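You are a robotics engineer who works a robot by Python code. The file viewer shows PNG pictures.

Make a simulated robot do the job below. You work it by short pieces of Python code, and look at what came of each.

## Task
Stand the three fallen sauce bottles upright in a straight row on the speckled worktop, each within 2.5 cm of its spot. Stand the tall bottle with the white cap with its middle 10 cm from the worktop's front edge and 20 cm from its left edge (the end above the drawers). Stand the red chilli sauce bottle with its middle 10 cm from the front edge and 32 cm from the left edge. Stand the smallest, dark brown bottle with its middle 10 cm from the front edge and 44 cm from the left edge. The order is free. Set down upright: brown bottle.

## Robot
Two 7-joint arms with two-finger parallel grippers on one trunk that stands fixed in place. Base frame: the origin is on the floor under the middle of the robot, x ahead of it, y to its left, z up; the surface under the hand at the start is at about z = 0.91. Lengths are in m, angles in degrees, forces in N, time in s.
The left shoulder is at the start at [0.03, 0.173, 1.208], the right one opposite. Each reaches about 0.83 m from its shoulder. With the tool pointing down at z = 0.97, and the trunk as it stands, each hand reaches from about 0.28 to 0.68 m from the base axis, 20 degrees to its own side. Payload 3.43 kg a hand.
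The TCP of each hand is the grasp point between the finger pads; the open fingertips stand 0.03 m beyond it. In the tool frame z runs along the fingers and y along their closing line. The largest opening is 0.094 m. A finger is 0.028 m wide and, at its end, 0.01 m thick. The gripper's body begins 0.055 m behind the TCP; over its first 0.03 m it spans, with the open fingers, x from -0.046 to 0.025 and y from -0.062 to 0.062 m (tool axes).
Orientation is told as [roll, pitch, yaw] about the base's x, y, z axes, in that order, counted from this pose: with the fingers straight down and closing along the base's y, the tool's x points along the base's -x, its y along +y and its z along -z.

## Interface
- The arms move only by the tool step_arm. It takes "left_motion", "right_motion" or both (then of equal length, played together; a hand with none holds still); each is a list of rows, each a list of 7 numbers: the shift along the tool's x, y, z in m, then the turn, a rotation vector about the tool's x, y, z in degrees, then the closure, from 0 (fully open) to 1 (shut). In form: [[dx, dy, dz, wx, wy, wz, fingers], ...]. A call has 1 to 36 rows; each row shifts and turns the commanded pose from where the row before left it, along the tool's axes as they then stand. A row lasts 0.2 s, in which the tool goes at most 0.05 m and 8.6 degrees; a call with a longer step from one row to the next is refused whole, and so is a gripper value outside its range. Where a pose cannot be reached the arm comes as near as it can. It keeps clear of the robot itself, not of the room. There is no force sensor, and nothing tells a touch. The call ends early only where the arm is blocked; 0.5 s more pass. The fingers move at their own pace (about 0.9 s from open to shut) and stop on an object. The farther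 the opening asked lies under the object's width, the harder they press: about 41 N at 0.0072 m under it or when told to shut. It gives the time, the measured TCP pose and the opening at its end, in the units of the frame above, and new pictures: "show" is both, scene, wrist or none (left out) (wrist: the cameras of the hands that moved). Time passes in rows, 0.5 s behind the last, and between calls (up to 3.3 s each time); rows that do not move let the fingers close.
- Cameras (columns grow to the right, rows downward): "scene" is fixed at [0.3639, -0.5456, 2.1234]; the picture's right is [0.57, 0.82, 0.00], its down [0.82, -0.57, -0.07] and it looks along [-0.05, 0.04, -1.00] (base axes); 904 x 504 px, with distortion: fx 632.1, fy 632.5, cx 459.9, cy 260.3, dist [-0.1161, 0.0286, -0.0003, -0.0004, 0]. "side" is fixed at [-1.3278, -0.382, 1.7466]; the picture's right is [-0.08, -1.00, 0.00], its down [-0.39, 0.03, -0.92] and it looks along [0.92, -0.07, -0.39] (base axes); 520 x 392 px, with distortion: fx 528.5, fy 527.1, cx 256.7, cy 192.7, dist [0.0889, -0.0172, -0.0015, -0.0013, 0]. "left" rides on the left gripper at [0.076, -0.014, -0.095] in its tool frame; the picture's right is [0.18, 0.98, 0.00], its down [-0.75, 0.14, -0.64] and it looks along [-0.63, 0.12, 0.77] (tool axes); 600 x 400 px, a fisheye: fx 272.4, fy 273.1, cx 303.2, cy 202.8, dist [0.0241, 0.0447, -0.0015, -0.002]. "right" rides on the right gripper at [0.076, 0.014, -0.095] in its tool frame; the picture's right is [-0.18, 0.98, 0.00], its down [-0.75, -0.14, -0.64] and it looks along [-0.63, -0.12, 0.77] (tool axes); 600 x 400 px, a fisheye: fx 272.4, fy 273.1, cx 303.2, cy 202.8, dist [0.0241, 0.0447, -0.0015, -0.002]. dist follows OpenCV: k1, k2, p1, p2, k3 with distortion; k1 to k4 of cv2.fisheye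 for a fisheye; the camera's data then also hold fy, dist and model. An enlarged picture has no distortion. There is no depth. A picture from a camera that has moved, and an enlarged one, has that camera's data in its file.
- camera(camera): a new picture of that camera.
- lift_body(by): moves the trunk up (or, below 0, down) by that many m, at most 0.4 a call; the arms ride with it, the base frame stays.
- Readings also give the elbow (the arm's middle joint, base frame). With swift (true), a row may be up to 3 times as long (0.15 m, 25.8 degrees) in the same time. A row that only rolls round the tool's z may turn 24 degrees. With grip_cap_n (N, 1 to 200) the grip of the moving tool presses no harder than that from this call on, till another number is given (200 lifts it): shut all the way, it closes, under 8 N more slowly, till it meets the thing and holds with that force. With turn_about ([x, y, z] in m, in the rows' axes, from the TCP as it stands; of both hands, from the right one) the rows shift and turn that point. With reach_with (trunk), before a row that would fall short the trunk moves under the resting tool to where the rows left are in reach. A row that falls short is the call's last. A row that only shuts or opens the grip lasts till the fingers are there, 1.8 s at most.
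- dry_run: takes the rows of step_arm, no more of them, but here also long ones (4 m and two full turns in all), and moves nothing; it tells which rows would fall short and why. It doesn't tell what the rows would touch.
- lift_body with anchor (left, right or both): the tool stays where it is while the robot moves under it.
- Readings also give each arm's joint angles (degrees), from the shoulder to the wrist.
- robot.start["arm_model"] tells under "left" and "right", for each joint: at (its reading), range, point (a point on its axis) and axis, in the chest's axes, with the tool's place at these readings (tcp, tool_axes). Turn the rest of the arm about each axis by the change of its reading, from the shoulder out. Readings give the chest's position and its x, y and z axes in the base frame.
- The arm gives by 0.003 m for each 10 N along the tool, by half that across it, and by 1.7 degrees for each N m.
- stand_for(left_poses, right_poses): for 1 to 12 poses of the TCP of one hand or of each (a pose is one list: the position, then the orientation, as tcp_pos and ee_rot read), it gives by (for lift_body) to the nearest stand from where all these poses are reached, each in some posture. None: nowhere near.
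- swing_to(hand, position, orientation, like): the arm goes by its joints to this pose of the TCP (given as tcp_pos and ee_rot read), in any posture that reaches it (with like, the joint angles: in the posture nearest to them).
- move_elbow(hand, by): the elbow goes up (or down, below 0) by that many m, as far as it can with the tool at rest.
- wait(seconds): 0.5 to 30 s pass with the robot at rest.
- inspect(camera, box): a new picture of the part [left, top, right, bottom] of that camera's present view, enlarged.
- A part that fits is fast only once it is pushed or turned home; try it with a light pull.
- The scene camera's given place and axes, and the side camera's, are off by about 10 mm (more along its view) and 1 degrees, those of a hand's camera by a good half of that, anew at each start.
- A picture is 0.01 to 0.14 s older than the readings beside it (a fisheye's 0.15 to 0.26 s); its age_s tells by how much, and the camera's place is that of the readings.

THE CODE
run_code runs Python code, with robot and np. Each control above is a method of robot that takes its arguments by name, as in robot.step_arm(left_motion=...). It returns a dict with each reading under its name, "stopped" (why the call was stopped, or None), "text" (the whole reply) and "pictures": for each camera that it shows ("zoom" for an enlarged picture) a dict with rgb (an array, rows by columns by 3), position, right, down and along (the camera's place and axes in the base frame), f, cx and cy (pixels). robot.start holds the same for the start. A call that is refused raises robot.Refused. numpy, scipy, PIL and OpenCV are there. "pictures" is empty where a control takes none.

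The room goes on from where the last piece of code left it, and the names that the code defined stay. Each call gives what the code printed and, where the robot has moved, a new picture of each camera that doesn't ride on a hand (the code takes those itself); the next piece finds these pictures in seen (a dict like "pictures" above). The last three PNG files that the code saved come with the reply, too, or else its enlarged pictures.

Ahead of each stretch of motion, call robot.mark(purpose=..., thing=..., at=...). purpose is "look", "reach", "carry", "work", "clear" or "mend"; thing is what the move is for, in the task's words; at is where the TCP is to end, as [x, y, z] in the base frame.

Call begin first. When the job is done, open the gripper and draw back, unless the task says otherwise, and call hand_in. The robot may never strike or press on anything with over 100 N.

Request:
begin()

```text
The code runs in /workdir/runs/start0.
t: 0.0
left_tcp_pos: [0.4243, -0.0669, 1.233]
left_ee_rot: [0.0, 0.0, 0.0]
left_width: 0.0941
left_joint angles: [-37.6, 35.8, -0.1, 81.7, -16.3, 75.6, 43.5]
left_elbow: [0.2017, 0.1309, 1.4785]
right_tcp_pos: [0.308, -0.3409, 1.3072]
right_ee_rot: [0.1, 0.1, 0.0]
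right_width: 0.0941
right_joint angles: [14.8, -9.2, 3.5, 102.3, -19.2, 83.2, -9.7]
right_elbow: [0.0177, -0.2801, 1.517]
trunk travel left (down, up): [-0.325, 0.085]
chest position: [0.0014, 0.0005, 1.2081]
chest axes: [[1.0, 0.0, 0.0], [0.0, 1.0, 0.0], [0.0, 0.0, 1.0]]
at 0 s; pictures: scene, side
```

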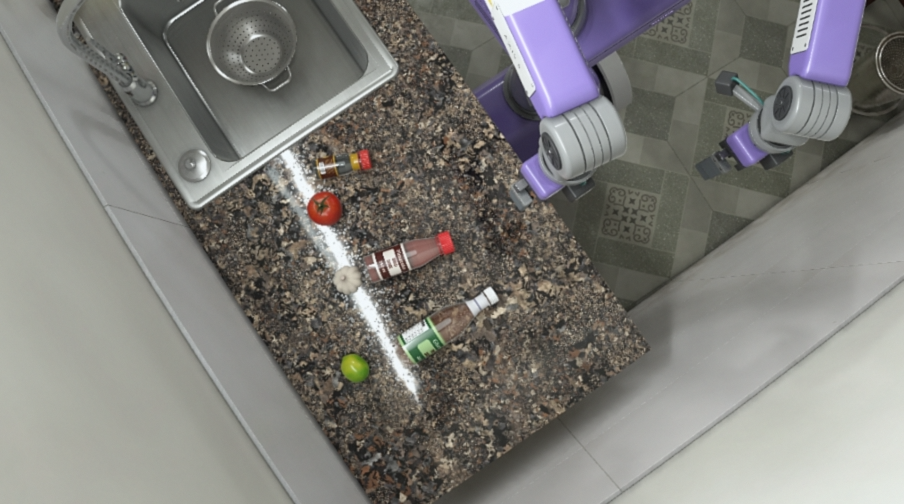

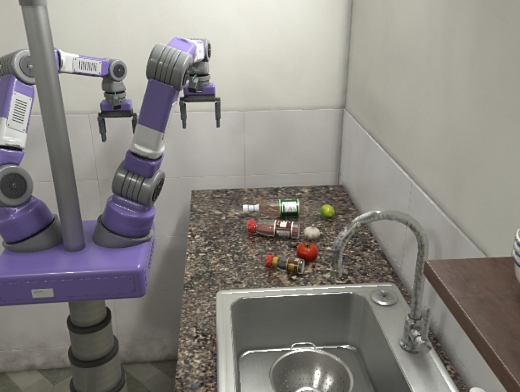

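```python
import numpy as np, cv2, json
from PIL import Image
s=robot.start
for k,v in s.items():
    if k not in ('pictures','text'): print(k, v)
for k,p in s['pictures'].items():
    print(k,{a:(b if a!='rgb' else b.shape) for a,b in p.items()})
z=robot.inspect(camera='scene',box=[280,120,520,400])
print({a:(b if a!='rgb' else b.shape) for a,b in z['pictures']['zoom'].items()})
Image.fromarray(z['pictures']['zoom']['rgb']).save('z1.png')
z2=robot.inspect(camera='side',box=[170,170,370,300])
Image.fromarray(z2['pictures']['zoom']['rgb']).save('z2.png')
l=robot.camera(camera='left');r=robot.camera(camera='right')
Image.fromarray(np.vstack([l['pictures']['left']['rgb'],r['pictures']['right']['rgb']])).save('w.png')
```

```text
stopped None
t 0.0
left_tcp_pos [0.4243, -0.0669, 1.233]
left_ee_rot [0.0, 0.0, 0.0]
left_width 0.0941
left_joint angles [-37.6, 35.8, -0.1, 81.7, -16.3, 75.6, 43.5]
left_elbow [0.2017, 0.1309, 1.4785]
right_tcp_pos [0.308, -0.3409, 1.3072]
right_ee_rot [0.1, 0.1, 0.0]
right_width 0.0941
right_joint angles [14.8, -9.2, 3.5, 102.3, -19.2, 83.2, -9.7]
right_elbow [0.0177, -0.2801, 1.517]
trunk travel left (down, up) [-0.325, 0.085]
chest position [0.0014, 0.0005, 1.2081]
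chest axes [[1.0, 0.0, 0.0], [0.0, 1.0, 0.0], [0.0, 0.0, 1.0]]
arm_model {'left': {'at': [-37.65, 35.84, -0.05, 81.66, -16.26, 75.61, 43.49], 'range': [[-129.0, 129.0], [-84.0, 118.0], [-147.0, 147.0], [2.0, 147.0], [-164.0, 164.0], [-115.0, 115.0], [-172.0, 172.0]], 'point': [[0.03, 0.1192, -0.1485], [0.03, 0.1734, 0.0], [0.0748, 0.1678, 0.0855], [0.2023, 0.1311, 0.2715], [0.2822, 0.069, 0.2809], [0.4244, -0.0659, 0.2307], [0.4244, -0.0659, 0.1607]], 'axis': [[0.0, 0.3429, 0.9394], [0.6108, 0.7438, -0.2715], [-0.4636, 0.058, -0.8841], [0.6102, 0.7444, -0.2712], [-0.7029, 0.6666, 0.2482], [0.6882, 0.7256, 0.0], [-0.0003, 0.0002, 1.0]], 'slides': [False, False, False, False, False, False, False], 'tcp': [0.4245, -0.0659, 0.0257], 'tool_axes': [[-1.0, -0.0001, -0.0003], [-0.0001, 1.0, -0.0002], [0.0003, -0.0002, -1.0]]}, 'right': {'at': [14.83, -9.18, 3.47, 102.26, -19.23, 83.19, -9.7], 'range': [[-129.0, 129.0], [-84.0, 118.0], [-147.0, 147.0], [2.0, 147.0], [-164.0, 164.0], [-115.0, 115.0], [-172.0, 172.0]], 'point': [[0.03, -0.1192, -0.1485], [0.03, -0.1734, 0.0], [0.0151, -0.2025, 0.0911], [0.0146, -0.2786, 0.3065], [0.1098, -0.3067, 0.3284], [0.3079, -0.3406, 0.3044], [0.3079, -0.3406, 0.2344]], 'axis': [[0.0, 0.3429, -0.9394], [0.2559, 0.9081, 0.3315], [-0.1542, -0.3002, 0.9414], [0.1976, 0.9241, 0.327], [0.9788, -0.1673, -0.1186], [0.1685, 0.9857, 0.0001], [-0.0001, 0.0001, -1.0]], 'slides': [False, False, False, False, False, False, False], 'tcp': [0.3079, -0.3406, 0.0994], 'tool_axes': [[-1.0, 0.0, 0.0001], [0.0, 1.0, 0.0001], [-0.0001, 0.0001, -1.0]]}}
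scene {'position': array([ 0.3639, -0.5456,  2.1234]), 'right': array([0.5736, 0.8191, 0.    ]), 'down': array([ 0.8174, -0.5723, -0.0658]), 'along': array([-0.0539,  0.0377, -0.9978]), 'f': 632.1, 'cx': 459.9, 'cy': 260.3, 'fy': 632.5, 'dist': array([-0.1161,  0.0286, -0.0003, -0.0004,  0.    ]), 'model': 'radial', 'age_s': 0.02, 'rgb': (504, 904, 3)}
right {'position': array([ 0.2316, -0.3253,  1.4021]), 'right': array([ 1.832e-01,  9.831e-01, -3.000e-04]), 'down': array([ 0.7537, -0.1403,  0.642 ]), 'along': array([ 0.6311, -0.1178, -0.7667]), 'f': 272.4, 'cx': 303.2, 'cy': 202.8, 'fy': 273.1, 'dist': array([ 0.0241,  0.0447, -0.0015, -0.002 ]), 'model': 'fisheye', 'age_s': 0.22, 'rgb': (400, 600, 3)}
left {'position': array([ 0.347 , -0.0802,  1.3281]), 'right': array([-0.1843,  0.9829, -0.001 ]), 'down': array([0.7535, 0.1419, 0.642 ]), 'along': array([ 0.6311,  0.1176, -0.7668]), 'f': 272.4, 'cx': 303.2, 'cy': 202.8, 'fy': 273.1, 'dist': array([ 0.0241,  0.0447, -0.0015, -0.002 ]), 'model': 'fisheye', 'age_s': 0.222, 'rgb': (400, 600, 3)}
side {'position': array([-1.3278, -0.382 ,  1.7466]), 'right': array([-0.0812, -0.9967,  0.    ]), 'down': array([-0.3913,  0.0319, -0.9197]), 'along': array([ 0.9167, -0.0747, -0.3926]), 'f': 528.5, 'cx': 256.7, 'cy': 192.7, 'fy': 527.1, 'dist': array([ 0.0889, -0.0172, -0.0015, -0.0013,  0.    ]), 'model': 'radial', 'age_s': 0.041, 'rgb': (392, 520, 3)}
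{'position': array([ 0.3639, -0.5456,  2.1234]), 'right': array([0.5736, 0.8191, 0.    ]), 'down': array([ 0.8174, -0.5723, -0.0658]), 'along': array([-0.0539,  0.0377, -0.9978]), 'f': 1127.1, 'cx': 560.7, 'cy': 253.6, 'age_s': 0.02, 'rgb': (506, 904, 3)}
at 0 s; pictures: z1.png, z2.png, w.png
```

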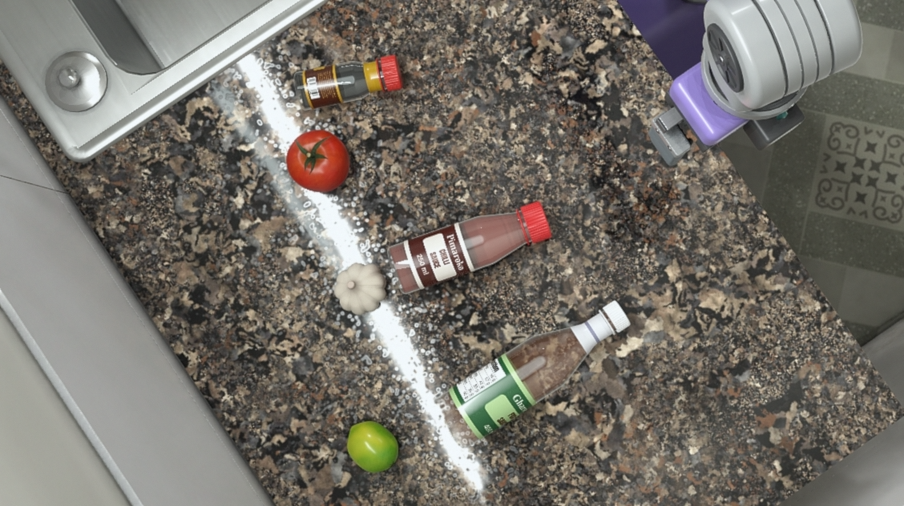

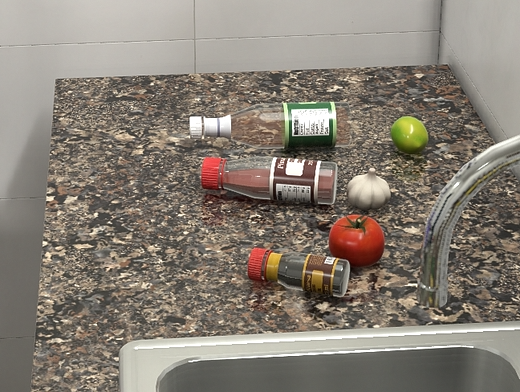

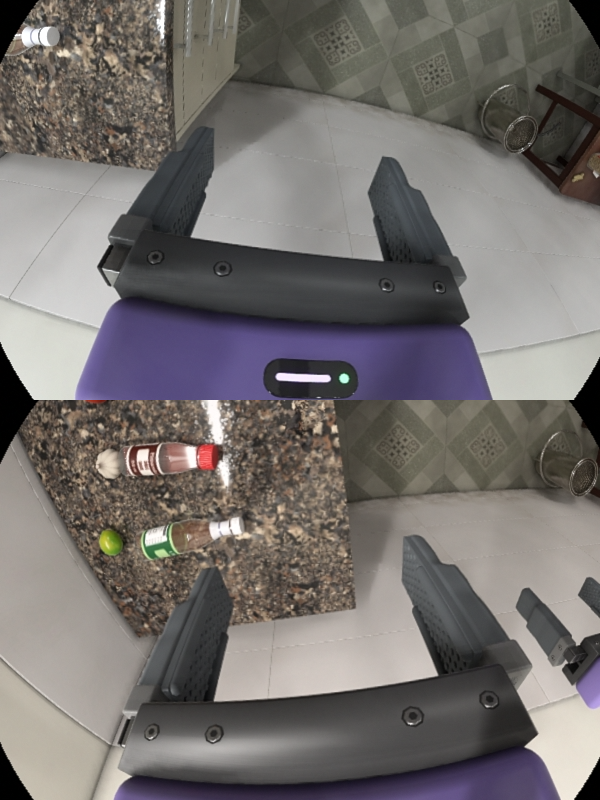

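```python
def ray(p,u,v):
    fx=p['f'];fy=p.get('fy',fx)
    K=np.array([[fx,0,p['cx']],[0,fy,p['cy']],[0,0,1.]])
    pt=np.array([[[u,v]]],float)
    if p.get('model')=='fisheye':
        n=cv2.fisheye.undistortPoints(pt,K,np.array(p['dist'],float))[0,0]
    elif 'dist' in p:
        n=cv2.undistortPointsIter(pt,K,np.array(p['dist'],float),None,None,(3,100,1e-9))[0,0]
    else: n=np.array([(u-p['cx'])/fx,(v-p['cy'])/fy])
    d=np.array(p['right'])*n[0]+np.array(p['down'])*n[1]+np.array(p['along'])
    return np.array(p['position'],float),d/np.linalg.norm(d)
def onz(p,u,v,z):
    o,d=ray(p,u,v);return o+d*(z-o[2])/d[2]
def proj(p,X):
    X=np.atleast_2d(np.array(X,float))-np.array(p['position'])
    c=np.stack([X@np.array(p['right']),X@np.array(p['down']),X@np.array(p['along'])],1)
    fx=p['f'];fy=p.get('fy',fx)
    K=np.array([[fx,0,p['cx']],[0,fy,p['cy']],[0,0,1.]])
    if p.get('model')=='fisheye':
        return cv2.fisheye.projectPoints(c[None],np.zeros(3),np.zeros(3),K,np.array(p['dist'],float))[0][0]
    return cv2.projectPoints(c,np.zeros(3),np.zeros(3),K,np.array(p.get('dist',np.zeros(5)),float))[0][:,0]
def tri(*obs):
    A=np.zeros((3,3));b=np.zeros(3);rs=[]
    for p,u,v in obs:
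        o,d=ray(p,u,v);M=np.eye(3)-np.outer(d,d);A+=M;b+=M@o;rs.append((o,M))
    X=np.linalg.solve(A,b)
    return X,[round(float(np.linalg.norm(M@(X-o))),4) for o,M in rs]
np.set_printoptions(precision=4,suppress=True)
S=s['pictures']['scene'];SD=s['pictures']['side'];L0=l['pictures']['left'];R0=r['pictures']['right']
Z1=z['pictures']['zoom'];Z2=z2['pictures']['zoom']
print('corner',tri((S,650,349),(SD,191,190),(R0,355,208)))
for nm,p,pts in [('scene',S,[(650,349),(600,275),(415,10),(440,502),(540,430)]),('side',SD,[(191,190),(345,185),(176,390)]),('r',R0,[(355,208),(337,2),(140,237)]),('l',L0,[(172,168),(172,10),(20,154)])]:
    for u,v in pts: print(nm,u,v,onz(p,u,v,0.91))
print('lime',tri((Z1,372,447),(Z2,409,134),(R0,111,142)))
print('tomato',tri((Z1,318,160),(Z2,356,240)))
print('garlic',tri((Z1,359,288),(Z2,369,190),(R0,110,63)))
print('whitecap',tri((Z1,615,317),(Z2,197,127),(R0,237,124),(L0,48,36)))
print('redcap',tri((Z1,536,222),(Z2,213,173),(R0,209,57)))
print('smallcap',tri((Z1,390,73),(Z2,259,264)))
def zoom(cam,box,name):
    q=robot.inspect(camera=cam,box=box)['pictures']['zoom']
    Image.fromarray(q['rgb']).save(name);return q
Za=zoom('scene',[290,125,440,208],'za.png')
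Zb=zoom('scene',[325,215,475,298],'zb.png')
Zc=zoom('scene',[370,280,520,368],'zc.png')
```

```text
corner (array([ 0.6525, -0.2865,  0.9225]), [0.0142, 0.0089, 0.0098])
scene 650 349 [ 0.6496 -0.2974  0.91  ]
scene 600 275 [ 0.477  -0.2943  0.91  ]
scene 415 10 [-0.1669 -0.2843  0.91  ]
scene 440 502 [ 0.6551 -0.7958  0.91  ]
scene 540 430 [ 0.6521 -0.5606  0.91  ]
side 191 190 [ 0.6752 -0.2767  0.91  ]
side 345 185 [ 0.6772 -0.9145  0.91  ]
side 176 390 [-0.4323 -0.2825  0.91  ]
r 355 208 [ 0.6757 -0.2806  0.91  ]
r 337 2 [ 0.2303 -0.2694  0.91  ]
r 140 237 [ 0.6784 -0.9081  0.91  ]
l 172 168 [ 0.6519 -0.2826  0.91  ]
l 172 10 [ 0.3688 -0.2701  0.91  ]
l 20 154 [ 0.6673 -0.7089  0.91  ]
lime (array([ 0.3602, -0.7731,  0.9427]), [0.0084, 0.0009, 0.0081])
tomato (array([ 0.0727, -0.652 ,  0.9442]), [0.002, 0.002])
garlic (array([ 0.214 , -0.6921,  0.9339]), [0.0076, 0.0015, 0.0068])
whitecap (array([ 0.3971, -0.4846,  0.9442]), [0.0128, 0.0027, 0.0064, 0.0051])
redcap (array([ 0.2652, -0.4972,  0.9409]), [0.0095, 0.0016, 0.0084])
smallcap (array([ 0.0379, -0.5356,  0.9376]), [0.0036, 0.0036])
at 0 s; pictures: za.png, zb.png, zc.png
```

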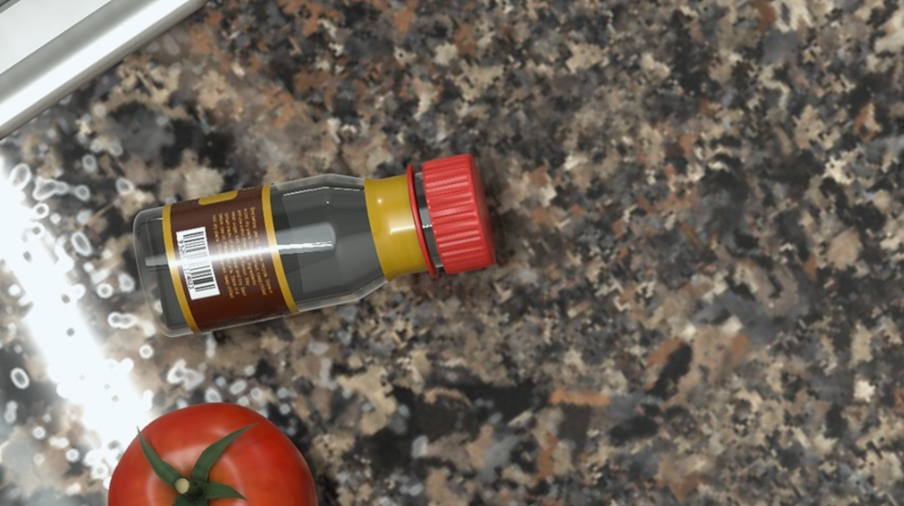

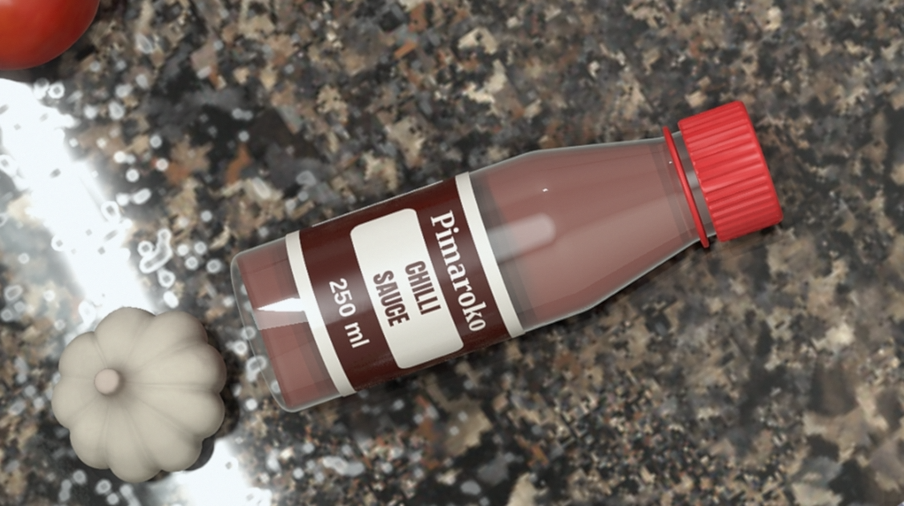

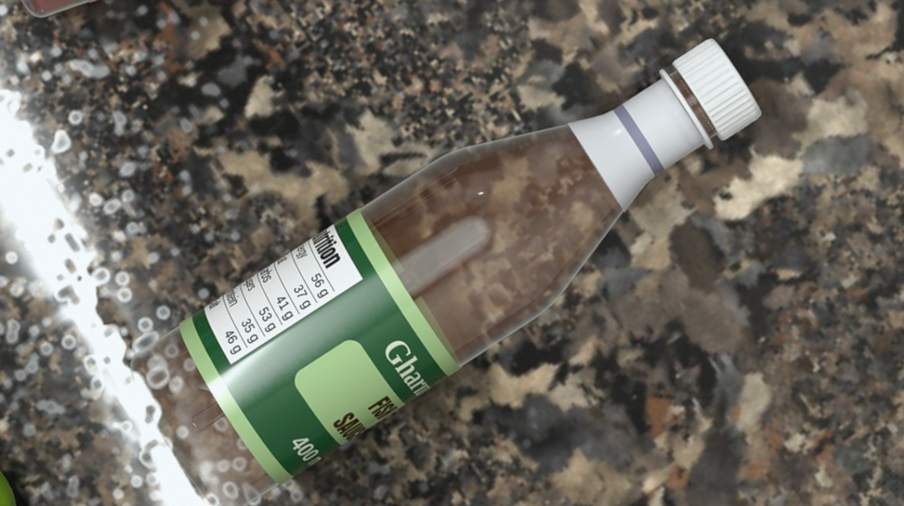

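```python
def zq(cam,box):
    return robot.inspect(camera=cam,box=box)['pictures']['zoom']
ZR=[zq('right',b) for b in ([180,0,380,130],[180,100,380,230],[60,0,260,130],[60,110,260,240])]
ZL=[zq('left',b) for b in ([0,0,200,130],[0,60,200,190])]
ZS=[zq('scene',b) for b in ([400,200,680,356],[400,330,680,486],[300,80,580,236],[250,200,530,356],[280,340,560,496],[240,0,520,156])]
ZD=[zq('side',b) for b in ([175,170,285,253],[260,170,370,253],[170,220,280,303])]
for q in ZR[:2]+ZL[:1]+ZD[:1]: print({a:(b if a!='rgb' else b.shape) for a,b in q.items()})
def ortho(p,x0,x1,y0,y1,res,z=0.91):
    xs=np.arange(x0,x1,res);ys=np.arange(y0,y1,res)
    X,Y=np.meshgrid(xs,ys)
    P=np.stack([X.ravel(),Y.ravel(),np.full(X.size,z)],1)
    uv=projn(p,P).reshape(X.shape+(2,)).astype(np.float32)
    im=cv2.remap(p['rgb'],uv[...,0],uv[...,1],cv2.INTER_LINEAR)
    h,w=p['rgb'].shape[:2]
    m=(uv[...,0]>2)&(uv[...,0]<w-3)&(uv[...,1]>2)&(uv[...,1]<h-3)
    return im,m
def projn(p,X):
    X=np.atleast_2d(np.array(X,float))-np.array(p['position'])
    c=np.stack([X@np.array(p['right']),X@np.array(p['down']),X@np.array(p['along'])],1)
    fx=p['f'];fy=p.get('fy',fx)
    if p.get('model')=='fisheye':
        rr=np.hypot(c[:,0],c[:,1])+1e-12;th=np.arctan2(rr,c[:,2]);k=p['dist']
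        td=th*(1+k[0]*th**2+k[1]*th**4+k[2]*th**6+k[3]*th**8)
        x=c[:,0]/rr*td;y=c[:,1]/rr*td
    else:
        zc=np.where(c[:,2]>1e-3,c[:,2],1e-9)
        x=c[:,0]/zc;y=c[:,1]/zc
        if 'dist' in p:
            k1,k2,p1,p2,k3=p['dist'];r2=x*x+y*y;g=1+k1*r2+k2*r2**2+k3*r2**3
            x,y=x*g+2*p1*x*y+p2*(r2+2*x*x),y*g+p1*(r2+2*y*y)+2*p2*x*y
    return np.stack([fx*x+p['cx'],fy*y+p['cy']],1)
def mosaic(ps,*a,**k):
    out=None
    for p in ps:
        im,m=ortho(p,*a,**k)
        if out is None: out=np.zeros_like(im)
        out[m]=im[m]
    return out
B=(0.0,0.72,-0.85,-0.24,0.001)
Image.fromarray(np.vstack([np.hstack([mosaic(ZS,*B),mosaic(ZR,*B)]),np.hstack([mosaic(ZL,*B),mosaic(ZD,*B)])])).save('m.png')
Image.fromarray(ZR[1]['rgb']).save('a.png');Image.fromarray(ZL[1]['rgb']).save('b.png')
```

```text
{'position': array([ 0.2316, -0.3253,  1.4021]), 'right': array([ 0.1832,  0.9831, -0.0003]), 'down': array([ 0.7537, -0.1403,  0.642 ]), 'along': array([ 0.6311, -0.1178, -0.7667]), 'f': 650.1, 'cx': 375.3, 'cy': 696.8, 'age_s': 0.22, 'rgb': (600, 600, 3)}
{'position': array([ 0.2316, -0.3253,  1.4021]), 'right': array([ 0.1832,  0.9831, -0.0003]), 'down': array([ 0.7537, -0.1403,  0.642 ]), 'along': array([ 0.6311, -0.1178, -0.7667]), 'f': 744.0, 'cx': 375.1, 'cy': 416.5, 'age_s': 0.22, 'rgb': (600, 600, 3)}
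{'position': array([ 0.347 , -0.0802,  1.3281]), 'right': array([-0.1843,  0.9829, -0.001 ]), 'down': array([0.7535, 0.1419, 0.642 ]), 'along': array([ 0.6311,  0.1176, -0.7668]), 'f': 322.7, 'cx': 691.8, 'cy': 691.8, 'age_s': 0.222, 'rgb': (600, 600, 3)}
{'position': array([-1.3278, -0.382 ,  1.7466]), 'right': array([-0.0812, -0.9967,  0.    ]), 'down': array([-0.3913,  0.0319, -0.9197]), 'along': array([ 0.9167, -0.0747, -0.3926]), 'f': 2489.4, 'cx': 385.2, 'cy': 106.9, 'age_s': 0.041, 'rgb': (392, 520, 3)}
at 0 s; pictures: m.png, a.png, b.png
```

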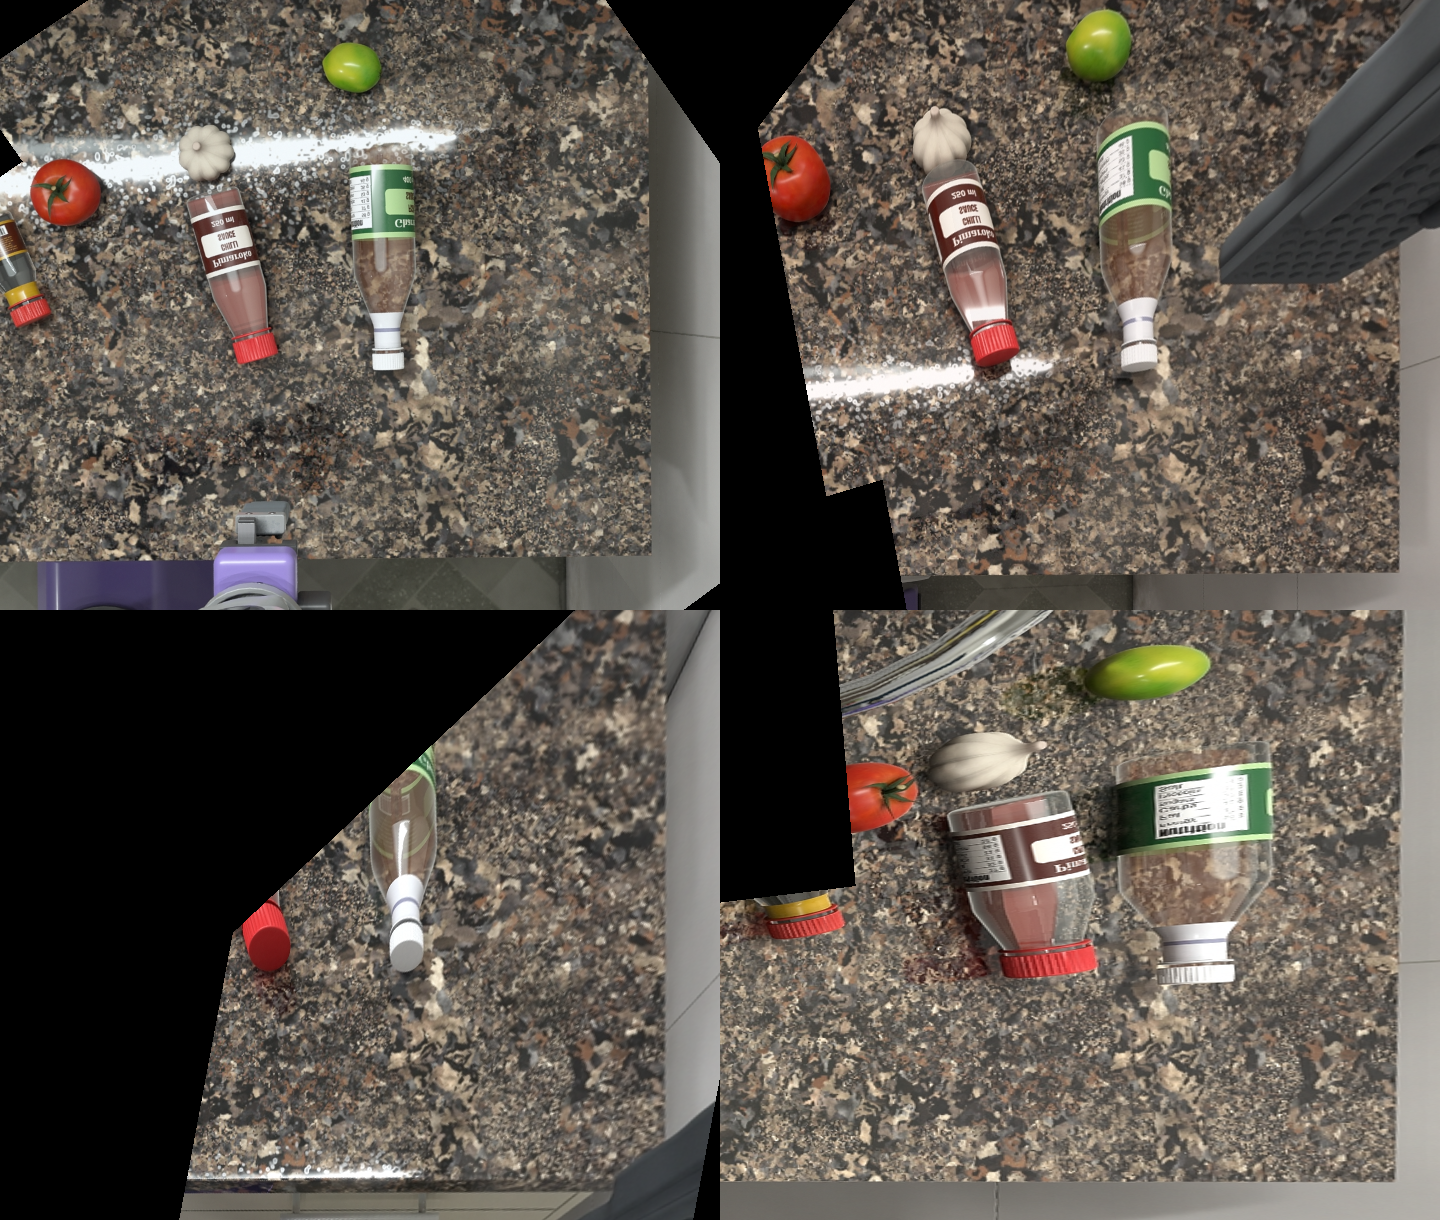

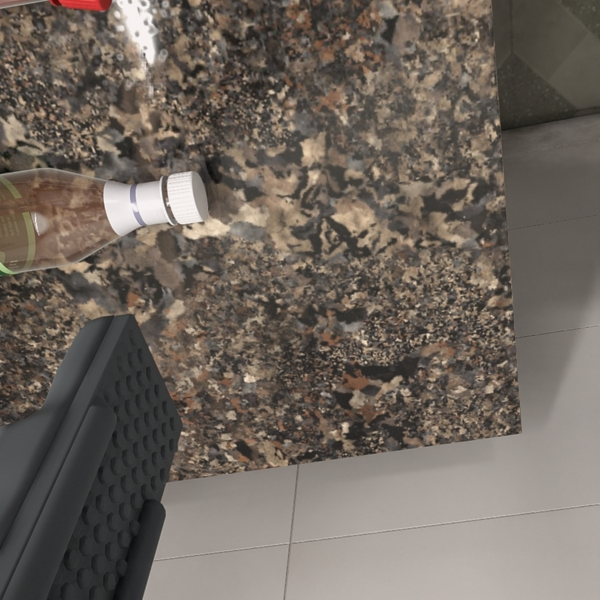

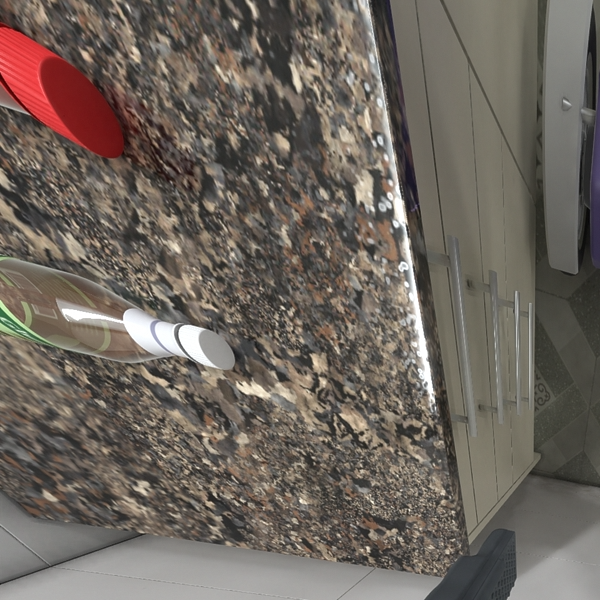

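```python
from scipy.spatial.transform import Rotation as Rot
from scipy.optimize import least_squares
def corr(p,e):
    # e: 3 shift + 3 rotvec in camera axes
    Rm=np.stack([p['right'],p['down'],p['along']],1).astype(float)
    U,_,Vt=np.linalg.svd(Rm);Rm=U@Vt
    q=dict(p);q['position']=np.array(p['position'])+Rm@e[:3]
    R2=Rm@Rot.from_rotvec(e[3:]).as_matrix()
    q['right'],q['down'],q['along']=R2[:,0],R2[:,1],R2[:,2]
    return q
def match(psA,psB,B,z=0.91,half=18,srch=40,step=24,thr=0.7):
    a=mosaic(psA,*B,z=z);b=mosaic(psB,*B,z=z)
    ma=a.sum(2)>0;mb=b.sum(2)>0
    def pre(i):
        g=cv2.cvtColor(i,cv2.COLOR_RGB2GRAY).astype(np.float32)
        return cv2.GaussianBlur(g,(0,0),1.0)-cv2.GaussianBlur(g,(0,0),8)
    ga,gb=pre(a),pre(b);H,W=ga.shape;out=[]
    for y in range(half,H-half,step):
        for x in range(half,W-half,step):
            if ma[y-half:y+half+1,x-half:x+half+1].mean()<0.995: continue
            y0,y1,x0,x1=max(0,y-half-srch),min(H,y+half+srch+1),max(0,x-half-srch),min(W,x+half+srch+1)
            t=ga[y-half:y+half+1,x-half:x+half+1]
            if t.std()<8: continue
            c=cv2.matchTemplate(gb[y0:y1,x0:x1],t,cv2.TM_CCOEFF_NORMED)
            _,mx,_,(i,j)=cv2.minMaxLoc(c)
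            if mx<thr or i==0 or j==0 or i==c.shape[1]-1 or j==c.shape[0]-1: continue
            di=0.5*(c[j,i-1]-c[j,i+1])/(c[j,i-1]-2*mx+c[j,i+1]);dj=0.5*(c[j-1,i]-c[j+1,i])/(c[j-1,i]-2*mx+c[j+1,i])
            xb,yb=x0+i+di+half,y0+j+dj+half
            if mb[int(yb)-half:int(yb)+half+1,int(xb)-half:int(xb)+half+1].mean()<0.995: continue
            out.append([B[0]+x*B[4],B[2]+y*B[4],B[0]+xb*B[4],B[2]+yb*B[4]])
    out=np.array(out)
    if len(out)<8: return np.zeros((0,3)),np.zeros((0,3))
    Hm,inl=cv2.findHomography(out[:,:2]*1000,out[:,2:]*1000,cv2.RANSAC,1.5)
    out=out[inl.ravel()>0]
    zz=np.full((len(out),1),z)
    return np.hstack([out[:,:2],zz]),np.hstack([out[:,2:],zz])
def camdirs(p,P):
    Rm=np.stack([p['right'],p['down'],p['along']],1)
    d=(P-np.array(p['position']))@Rm
    return d/np.linalg.norm(d,axis=1,keepdims=True)
def hit(p,d,z):
    Rm=np.stack([p['right'],p['down'],p['along']],1);w=d@Rm.T;o=np.array(p['position'])
    return o+w*((z-o[2])/w[:,2])[:,None]
B=(-0.05,0.72,-0.85,-0.27,0.001)
views={'S':('scene',ZS),'R0':('right',ZR),'L0':('left',ZL),'D':('side',ZD)}
pairs=[]
for a,b in [('S','R0'),('S','L0'),('S','D'),('R0','L0'),('R0','D')]:
    Pa,Pb=match(views[a][1],views[b][1],B)
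    print(a,b,len(Pa),(Pb-Pa).mean(0))
    pairs.append((a,b,camdirs(views[a][1][0],Pa),camdirs(views[b][1][0],Pb)))
cams=['scene','side','left','right']
sig={'scene':[.007,.007,.012]+[np.radians(.7)]*3,'side':[.007,.007,.012]+[np.radians(.7)]*3,'left':[.004]*3+[np.radians(.4)]*3,'right':[.004]*3+[np.radians(.4)]*3}
def res(x):
    E={c:x[6*i:6*i+6] for i,c in enumerate(cams)};h=x[24];r=[]
    for a,b,da,db in pairs:
        pa=corr(views[a][1][0],E[views[a][0]]);pb=corr(views[b][1][0],E[views[b][0]])
        r.append(((hit(pa,da,h)-hit(pb,db,h))[:,:2]/0.001).ravel())
    for c in cams: r.append(E[c]/np.array(sig[c]))
    r.append([(h-0.91)/0.006])
    return np.concatenate(r)
x0=np.zeros(25);x0[24]=0.91
f=least_squares(res,x0,x_scale=0.01)
C=np.linalg.inv(f.jac.T@f.jac);sd=np.sqrt(np.diag(C))
for i,c in enumerate(cams): print(c,f.x[6*i:6*i+3],np.degrees(f.x[6*i+3:6*i+6]),sd[6*i:6*i+3],np.degrees(sd[6*i+3:6*i+6]))
print('h',f.x[24],sd[24],'rms',f.fun[:-25].std())
E={c:f.x[6*i:6*i+6] for i,c in enumerate(cams)};h=f.x[24]
B2=(-0.05,0.72,-0.85,-0.24,0.001)
Image.fromarray(np.hstack([mosaic([corr(p,E['scene']) for p in ZS],*B2,z=h),mosaic([corr(p,E['right']) for p in ZR],*B2,z=h)])).save('m.png')
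```

```text
S R0 287 [0.02   0.0072 0.    ]
S L0 262 [0.015  0.0102 0.    ]
S D 359 [0.0195 0.0085 0.    ]
R0 L0 234 [-0.008   0.0013  0.    ]
R0 D 285 [0.0007 0.0009 0.    ]
scene [ 0.0085  0.0009 -0.0164] [-0.1889  0.356  -0.2706] [0.0032 0.003  0.0051] [0.0626 0.0849 0.1773]
side [-0.0052 -0.0012  0.0097] [-0.1595  0.1235  0.388 ] [0.0051 0.0027 0.009 ] [0.0106 0.1632 0.0701]
left [ 0.0026  0.0034 -0.0065] [-0.2336  0.3439  0.2597] [0.0028 0.0026 0.0025] [0.0337 0.1158 0.1368]
right [-0.006  -0.0055  0.0065] [0.2054 0.4634 0.1893] [0.0025 0.0025 0.0025] [0.0262 0.1167 0.1366]
h 0.9090027063973674 0.0032632726769229537 rms 0.12817071004714342
at 0 s; pictures: m.png
```

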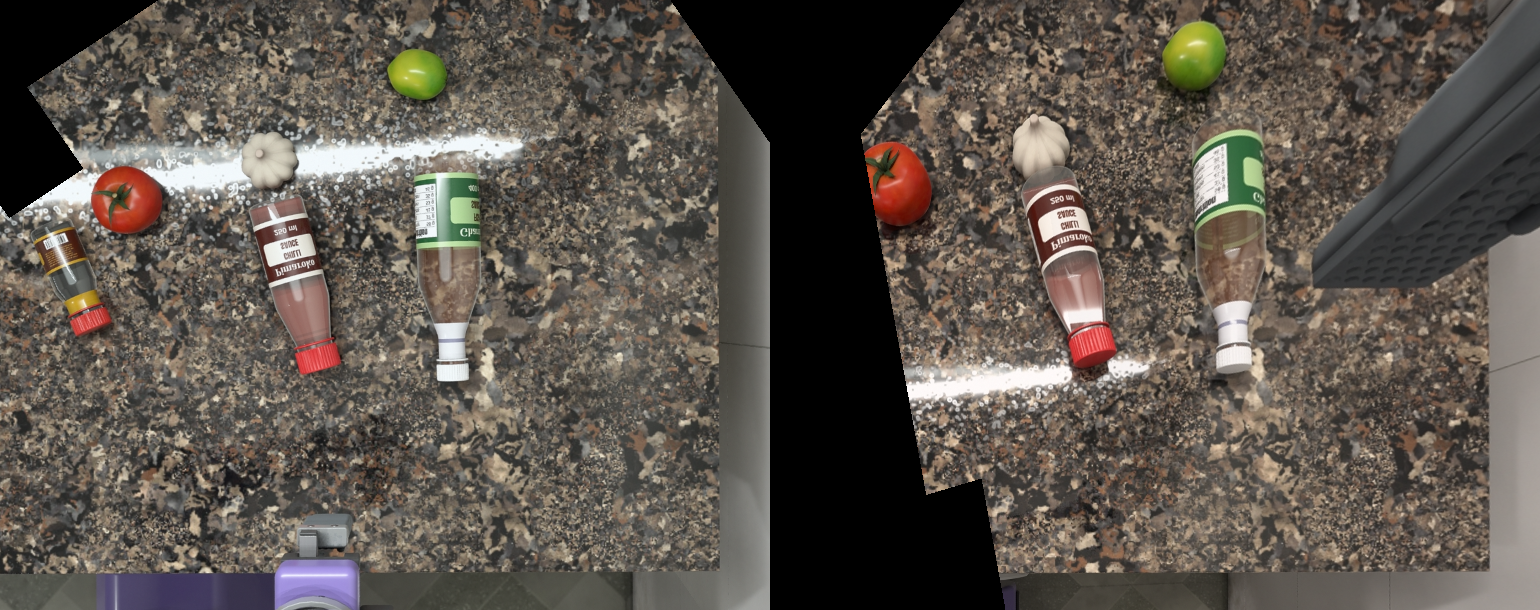

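```python
def Rtool(rpy): return Rot.from_euler('xyz',rpy,degrees=True).as_matrix()@np.diag([-1,1,-1.])
def fingers(pos,Rm,w=0.0941):
    P=[]
    for sy in (-1,1):
        for x in (-0.014,0.014):
            for y in (w/2,w/2+0.01): P.append([x,sy*y,0.03])
    return np.array(pos)+np.array(P)@Rm.T
def draw(q,P,col=(255,0,0),im=None,r=2):
    im=q['rgb'].copy() if im is None else im
    for u,v in projn(q,P):
        if abs(u)<5000 and abs(v)<5000: cv2.circle(im,(int(round(u*16)),int(round(v*16))),r*16,col,-1,cv2.LINE_AA,4)
    return im
FP=np.vstack([fingers(s['left_tcp_pos'],Rtool(s['left_ee_rot'])),fingers(s['right_tcp_pos'],Rtool(s['right_ee_rot']))])
a=corr(zq('side',[158,68,245,134]),E['side']);b=corr(zq('side',[78,80,165,146]),E['side'])
Image.fromarray(cv2.resize(np.hstack([draw(a,FP),draw(b,FP)]),None,fx=1.5,fy=1.5)).save('a.png')
c=corr(zq('scene',[480,140,630,224]),E['scene']);d=corr(zq('scene',[670,105,820,189]),E['scene'])
Image.fromarray(np.vstack([draw(c,FP),draw(d,FP)])).save('b.png')
e_=corr(zq('right',[170,110,470,300]),E['right']);g_=corr(zq('left',[150,100,450,290]),E['left'])
Image.fromarray(np.hstack([draw(e_,FP),draw(g_,FP)])).save('c.png')
```

```text
at 0 s; pictures: a.png, b.png, c.png
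```

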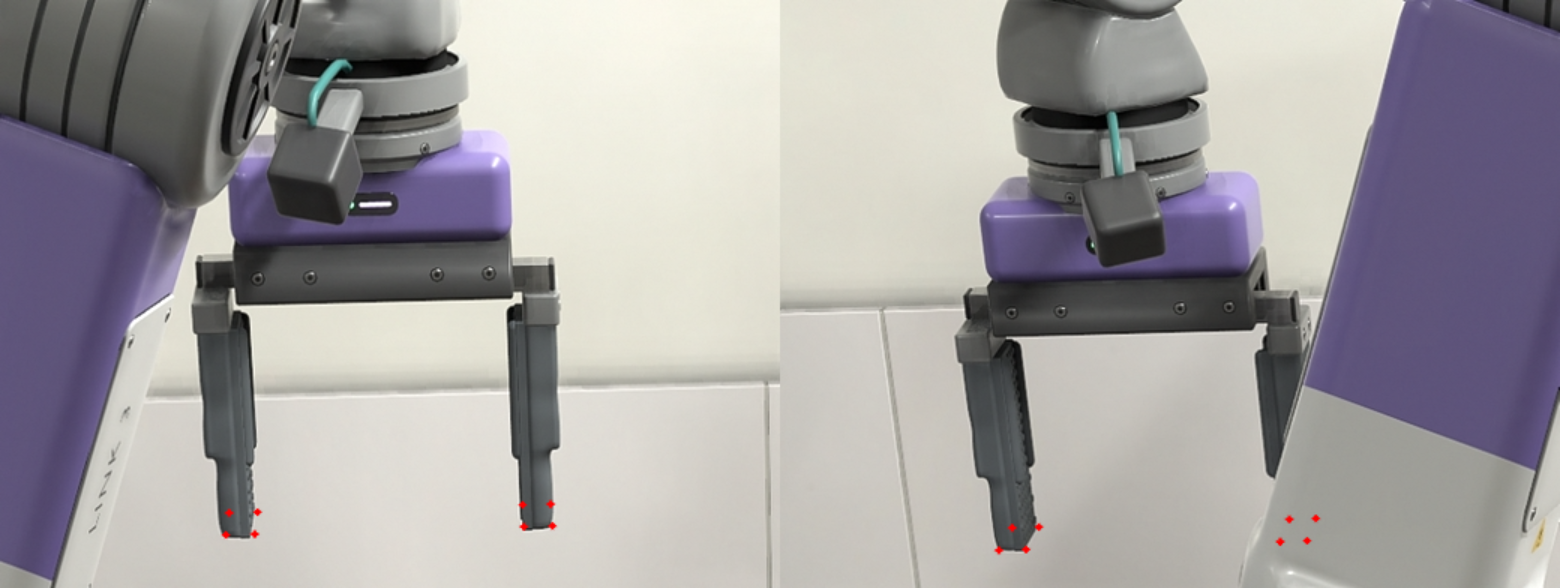

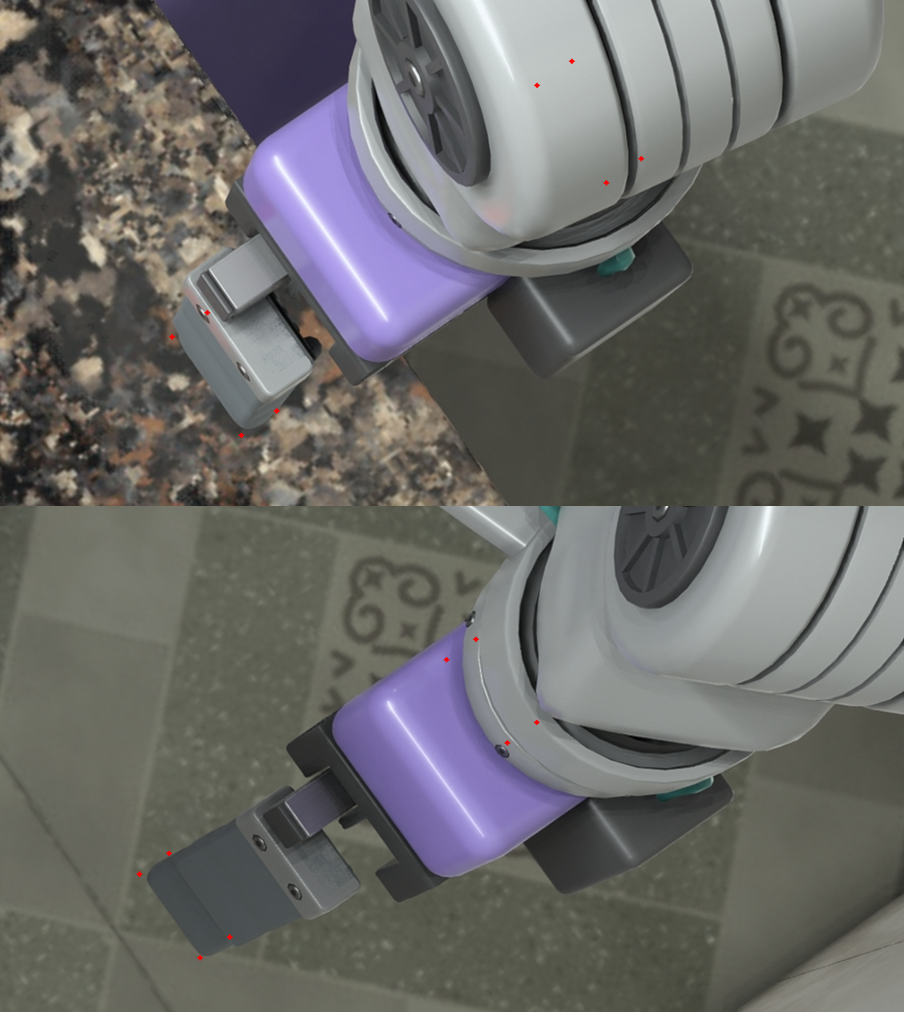

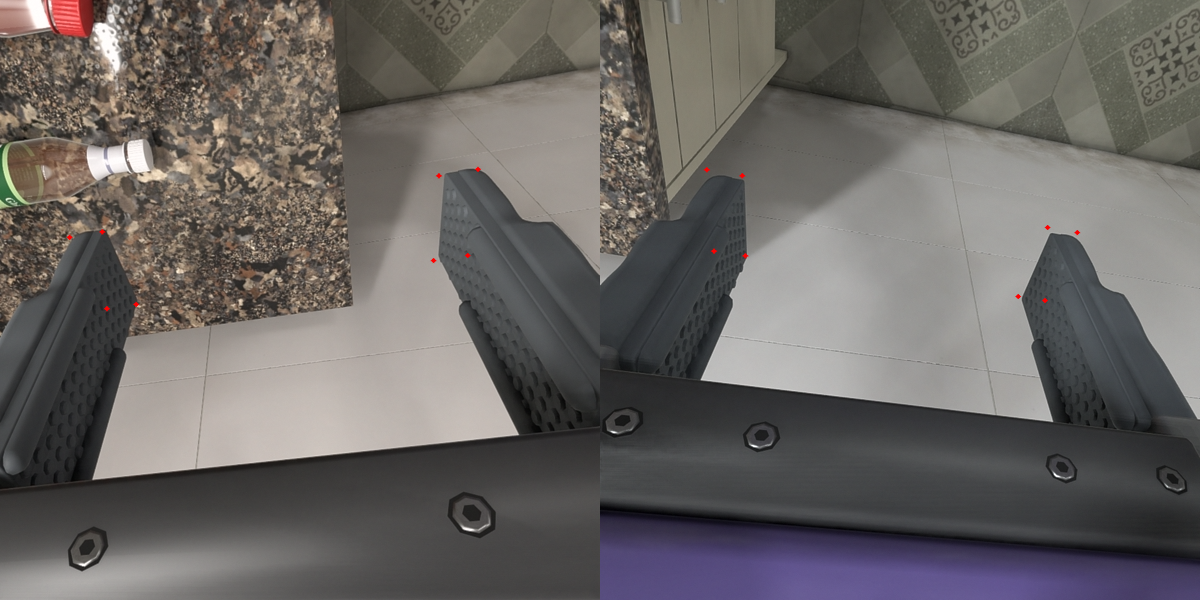

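```python
def grid(im,B,stepm=0.01):
    im=im.copy();x0,x1,y0,y1,rs=B
    for x in np.arange(np.ceil(x0/stepm)*stepm,x1,stepm):
        u=int(round((x-x0)/rs));cv2.line(im,(u,0),(u,12),(0,255,255),1)
        if round(x/stepm)%2==0: cv2.putText(im,'%.2f'%x,(u-16,26),0,0.4,(0,255,255),1)
    for y in np.arange(np.ceil(y0/stepm)*stepm,y1,stepm):
        v=int(round((y-y0)/rs));cv2.line(im,(0,v),(12,v),(0,255,255),1)
        if round(y/stepm)%2==0: cv2.putText(im,'%.2f'%y,(14,v+4),0,0.4,(0,255,255),1)
    return im
Zas,Zbs,Zcs=[corr(q,E['scene']) for q in (Za,Zb,Zc)]
Zc2=corr(zq('scene',[360,275,530,375]),E['scene'])
Bt=(0.33,0.47,-0.72,-0.45,0.0003);Br=(0.17,0.31,-0.72,-0.45,0.0003);Bb=(-0.04,0.12,-0.72,-0.45,0.0003)
Za2=corr(zq('scene',[270,135,430,230]),E['scene'])
ims=[grid(ortho(Zc2,*Bt,z=h+0.032)[0],Bt),grid(ortho(Zbs,*Br,z=h+0.027)[0],Br),grid(ortho(Za2,*Bb,z=h+0.022)[0],Bb)]
print([i.shape for i in ims])
Image.fromarray(np.hstack(ims)).save('a.png')
Zd=corr(zq('side',[232,185,322,253]),E['side']);Ze=corr(zq('side',[245,225,332,290]),E['side'])
Image.fromarray(cv2.resize(np.hstack([Zd['rgb'],Ze['rgb']]),None,fx=1.5,fy=1.5,interpolation=cv2.INTER_CUBIC)).save('b.png')
```

```text
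[(900, 467, 3), (900, 467, 3), (900, 534, 3)]
at 0 s; pictures: a.png, b.png
```

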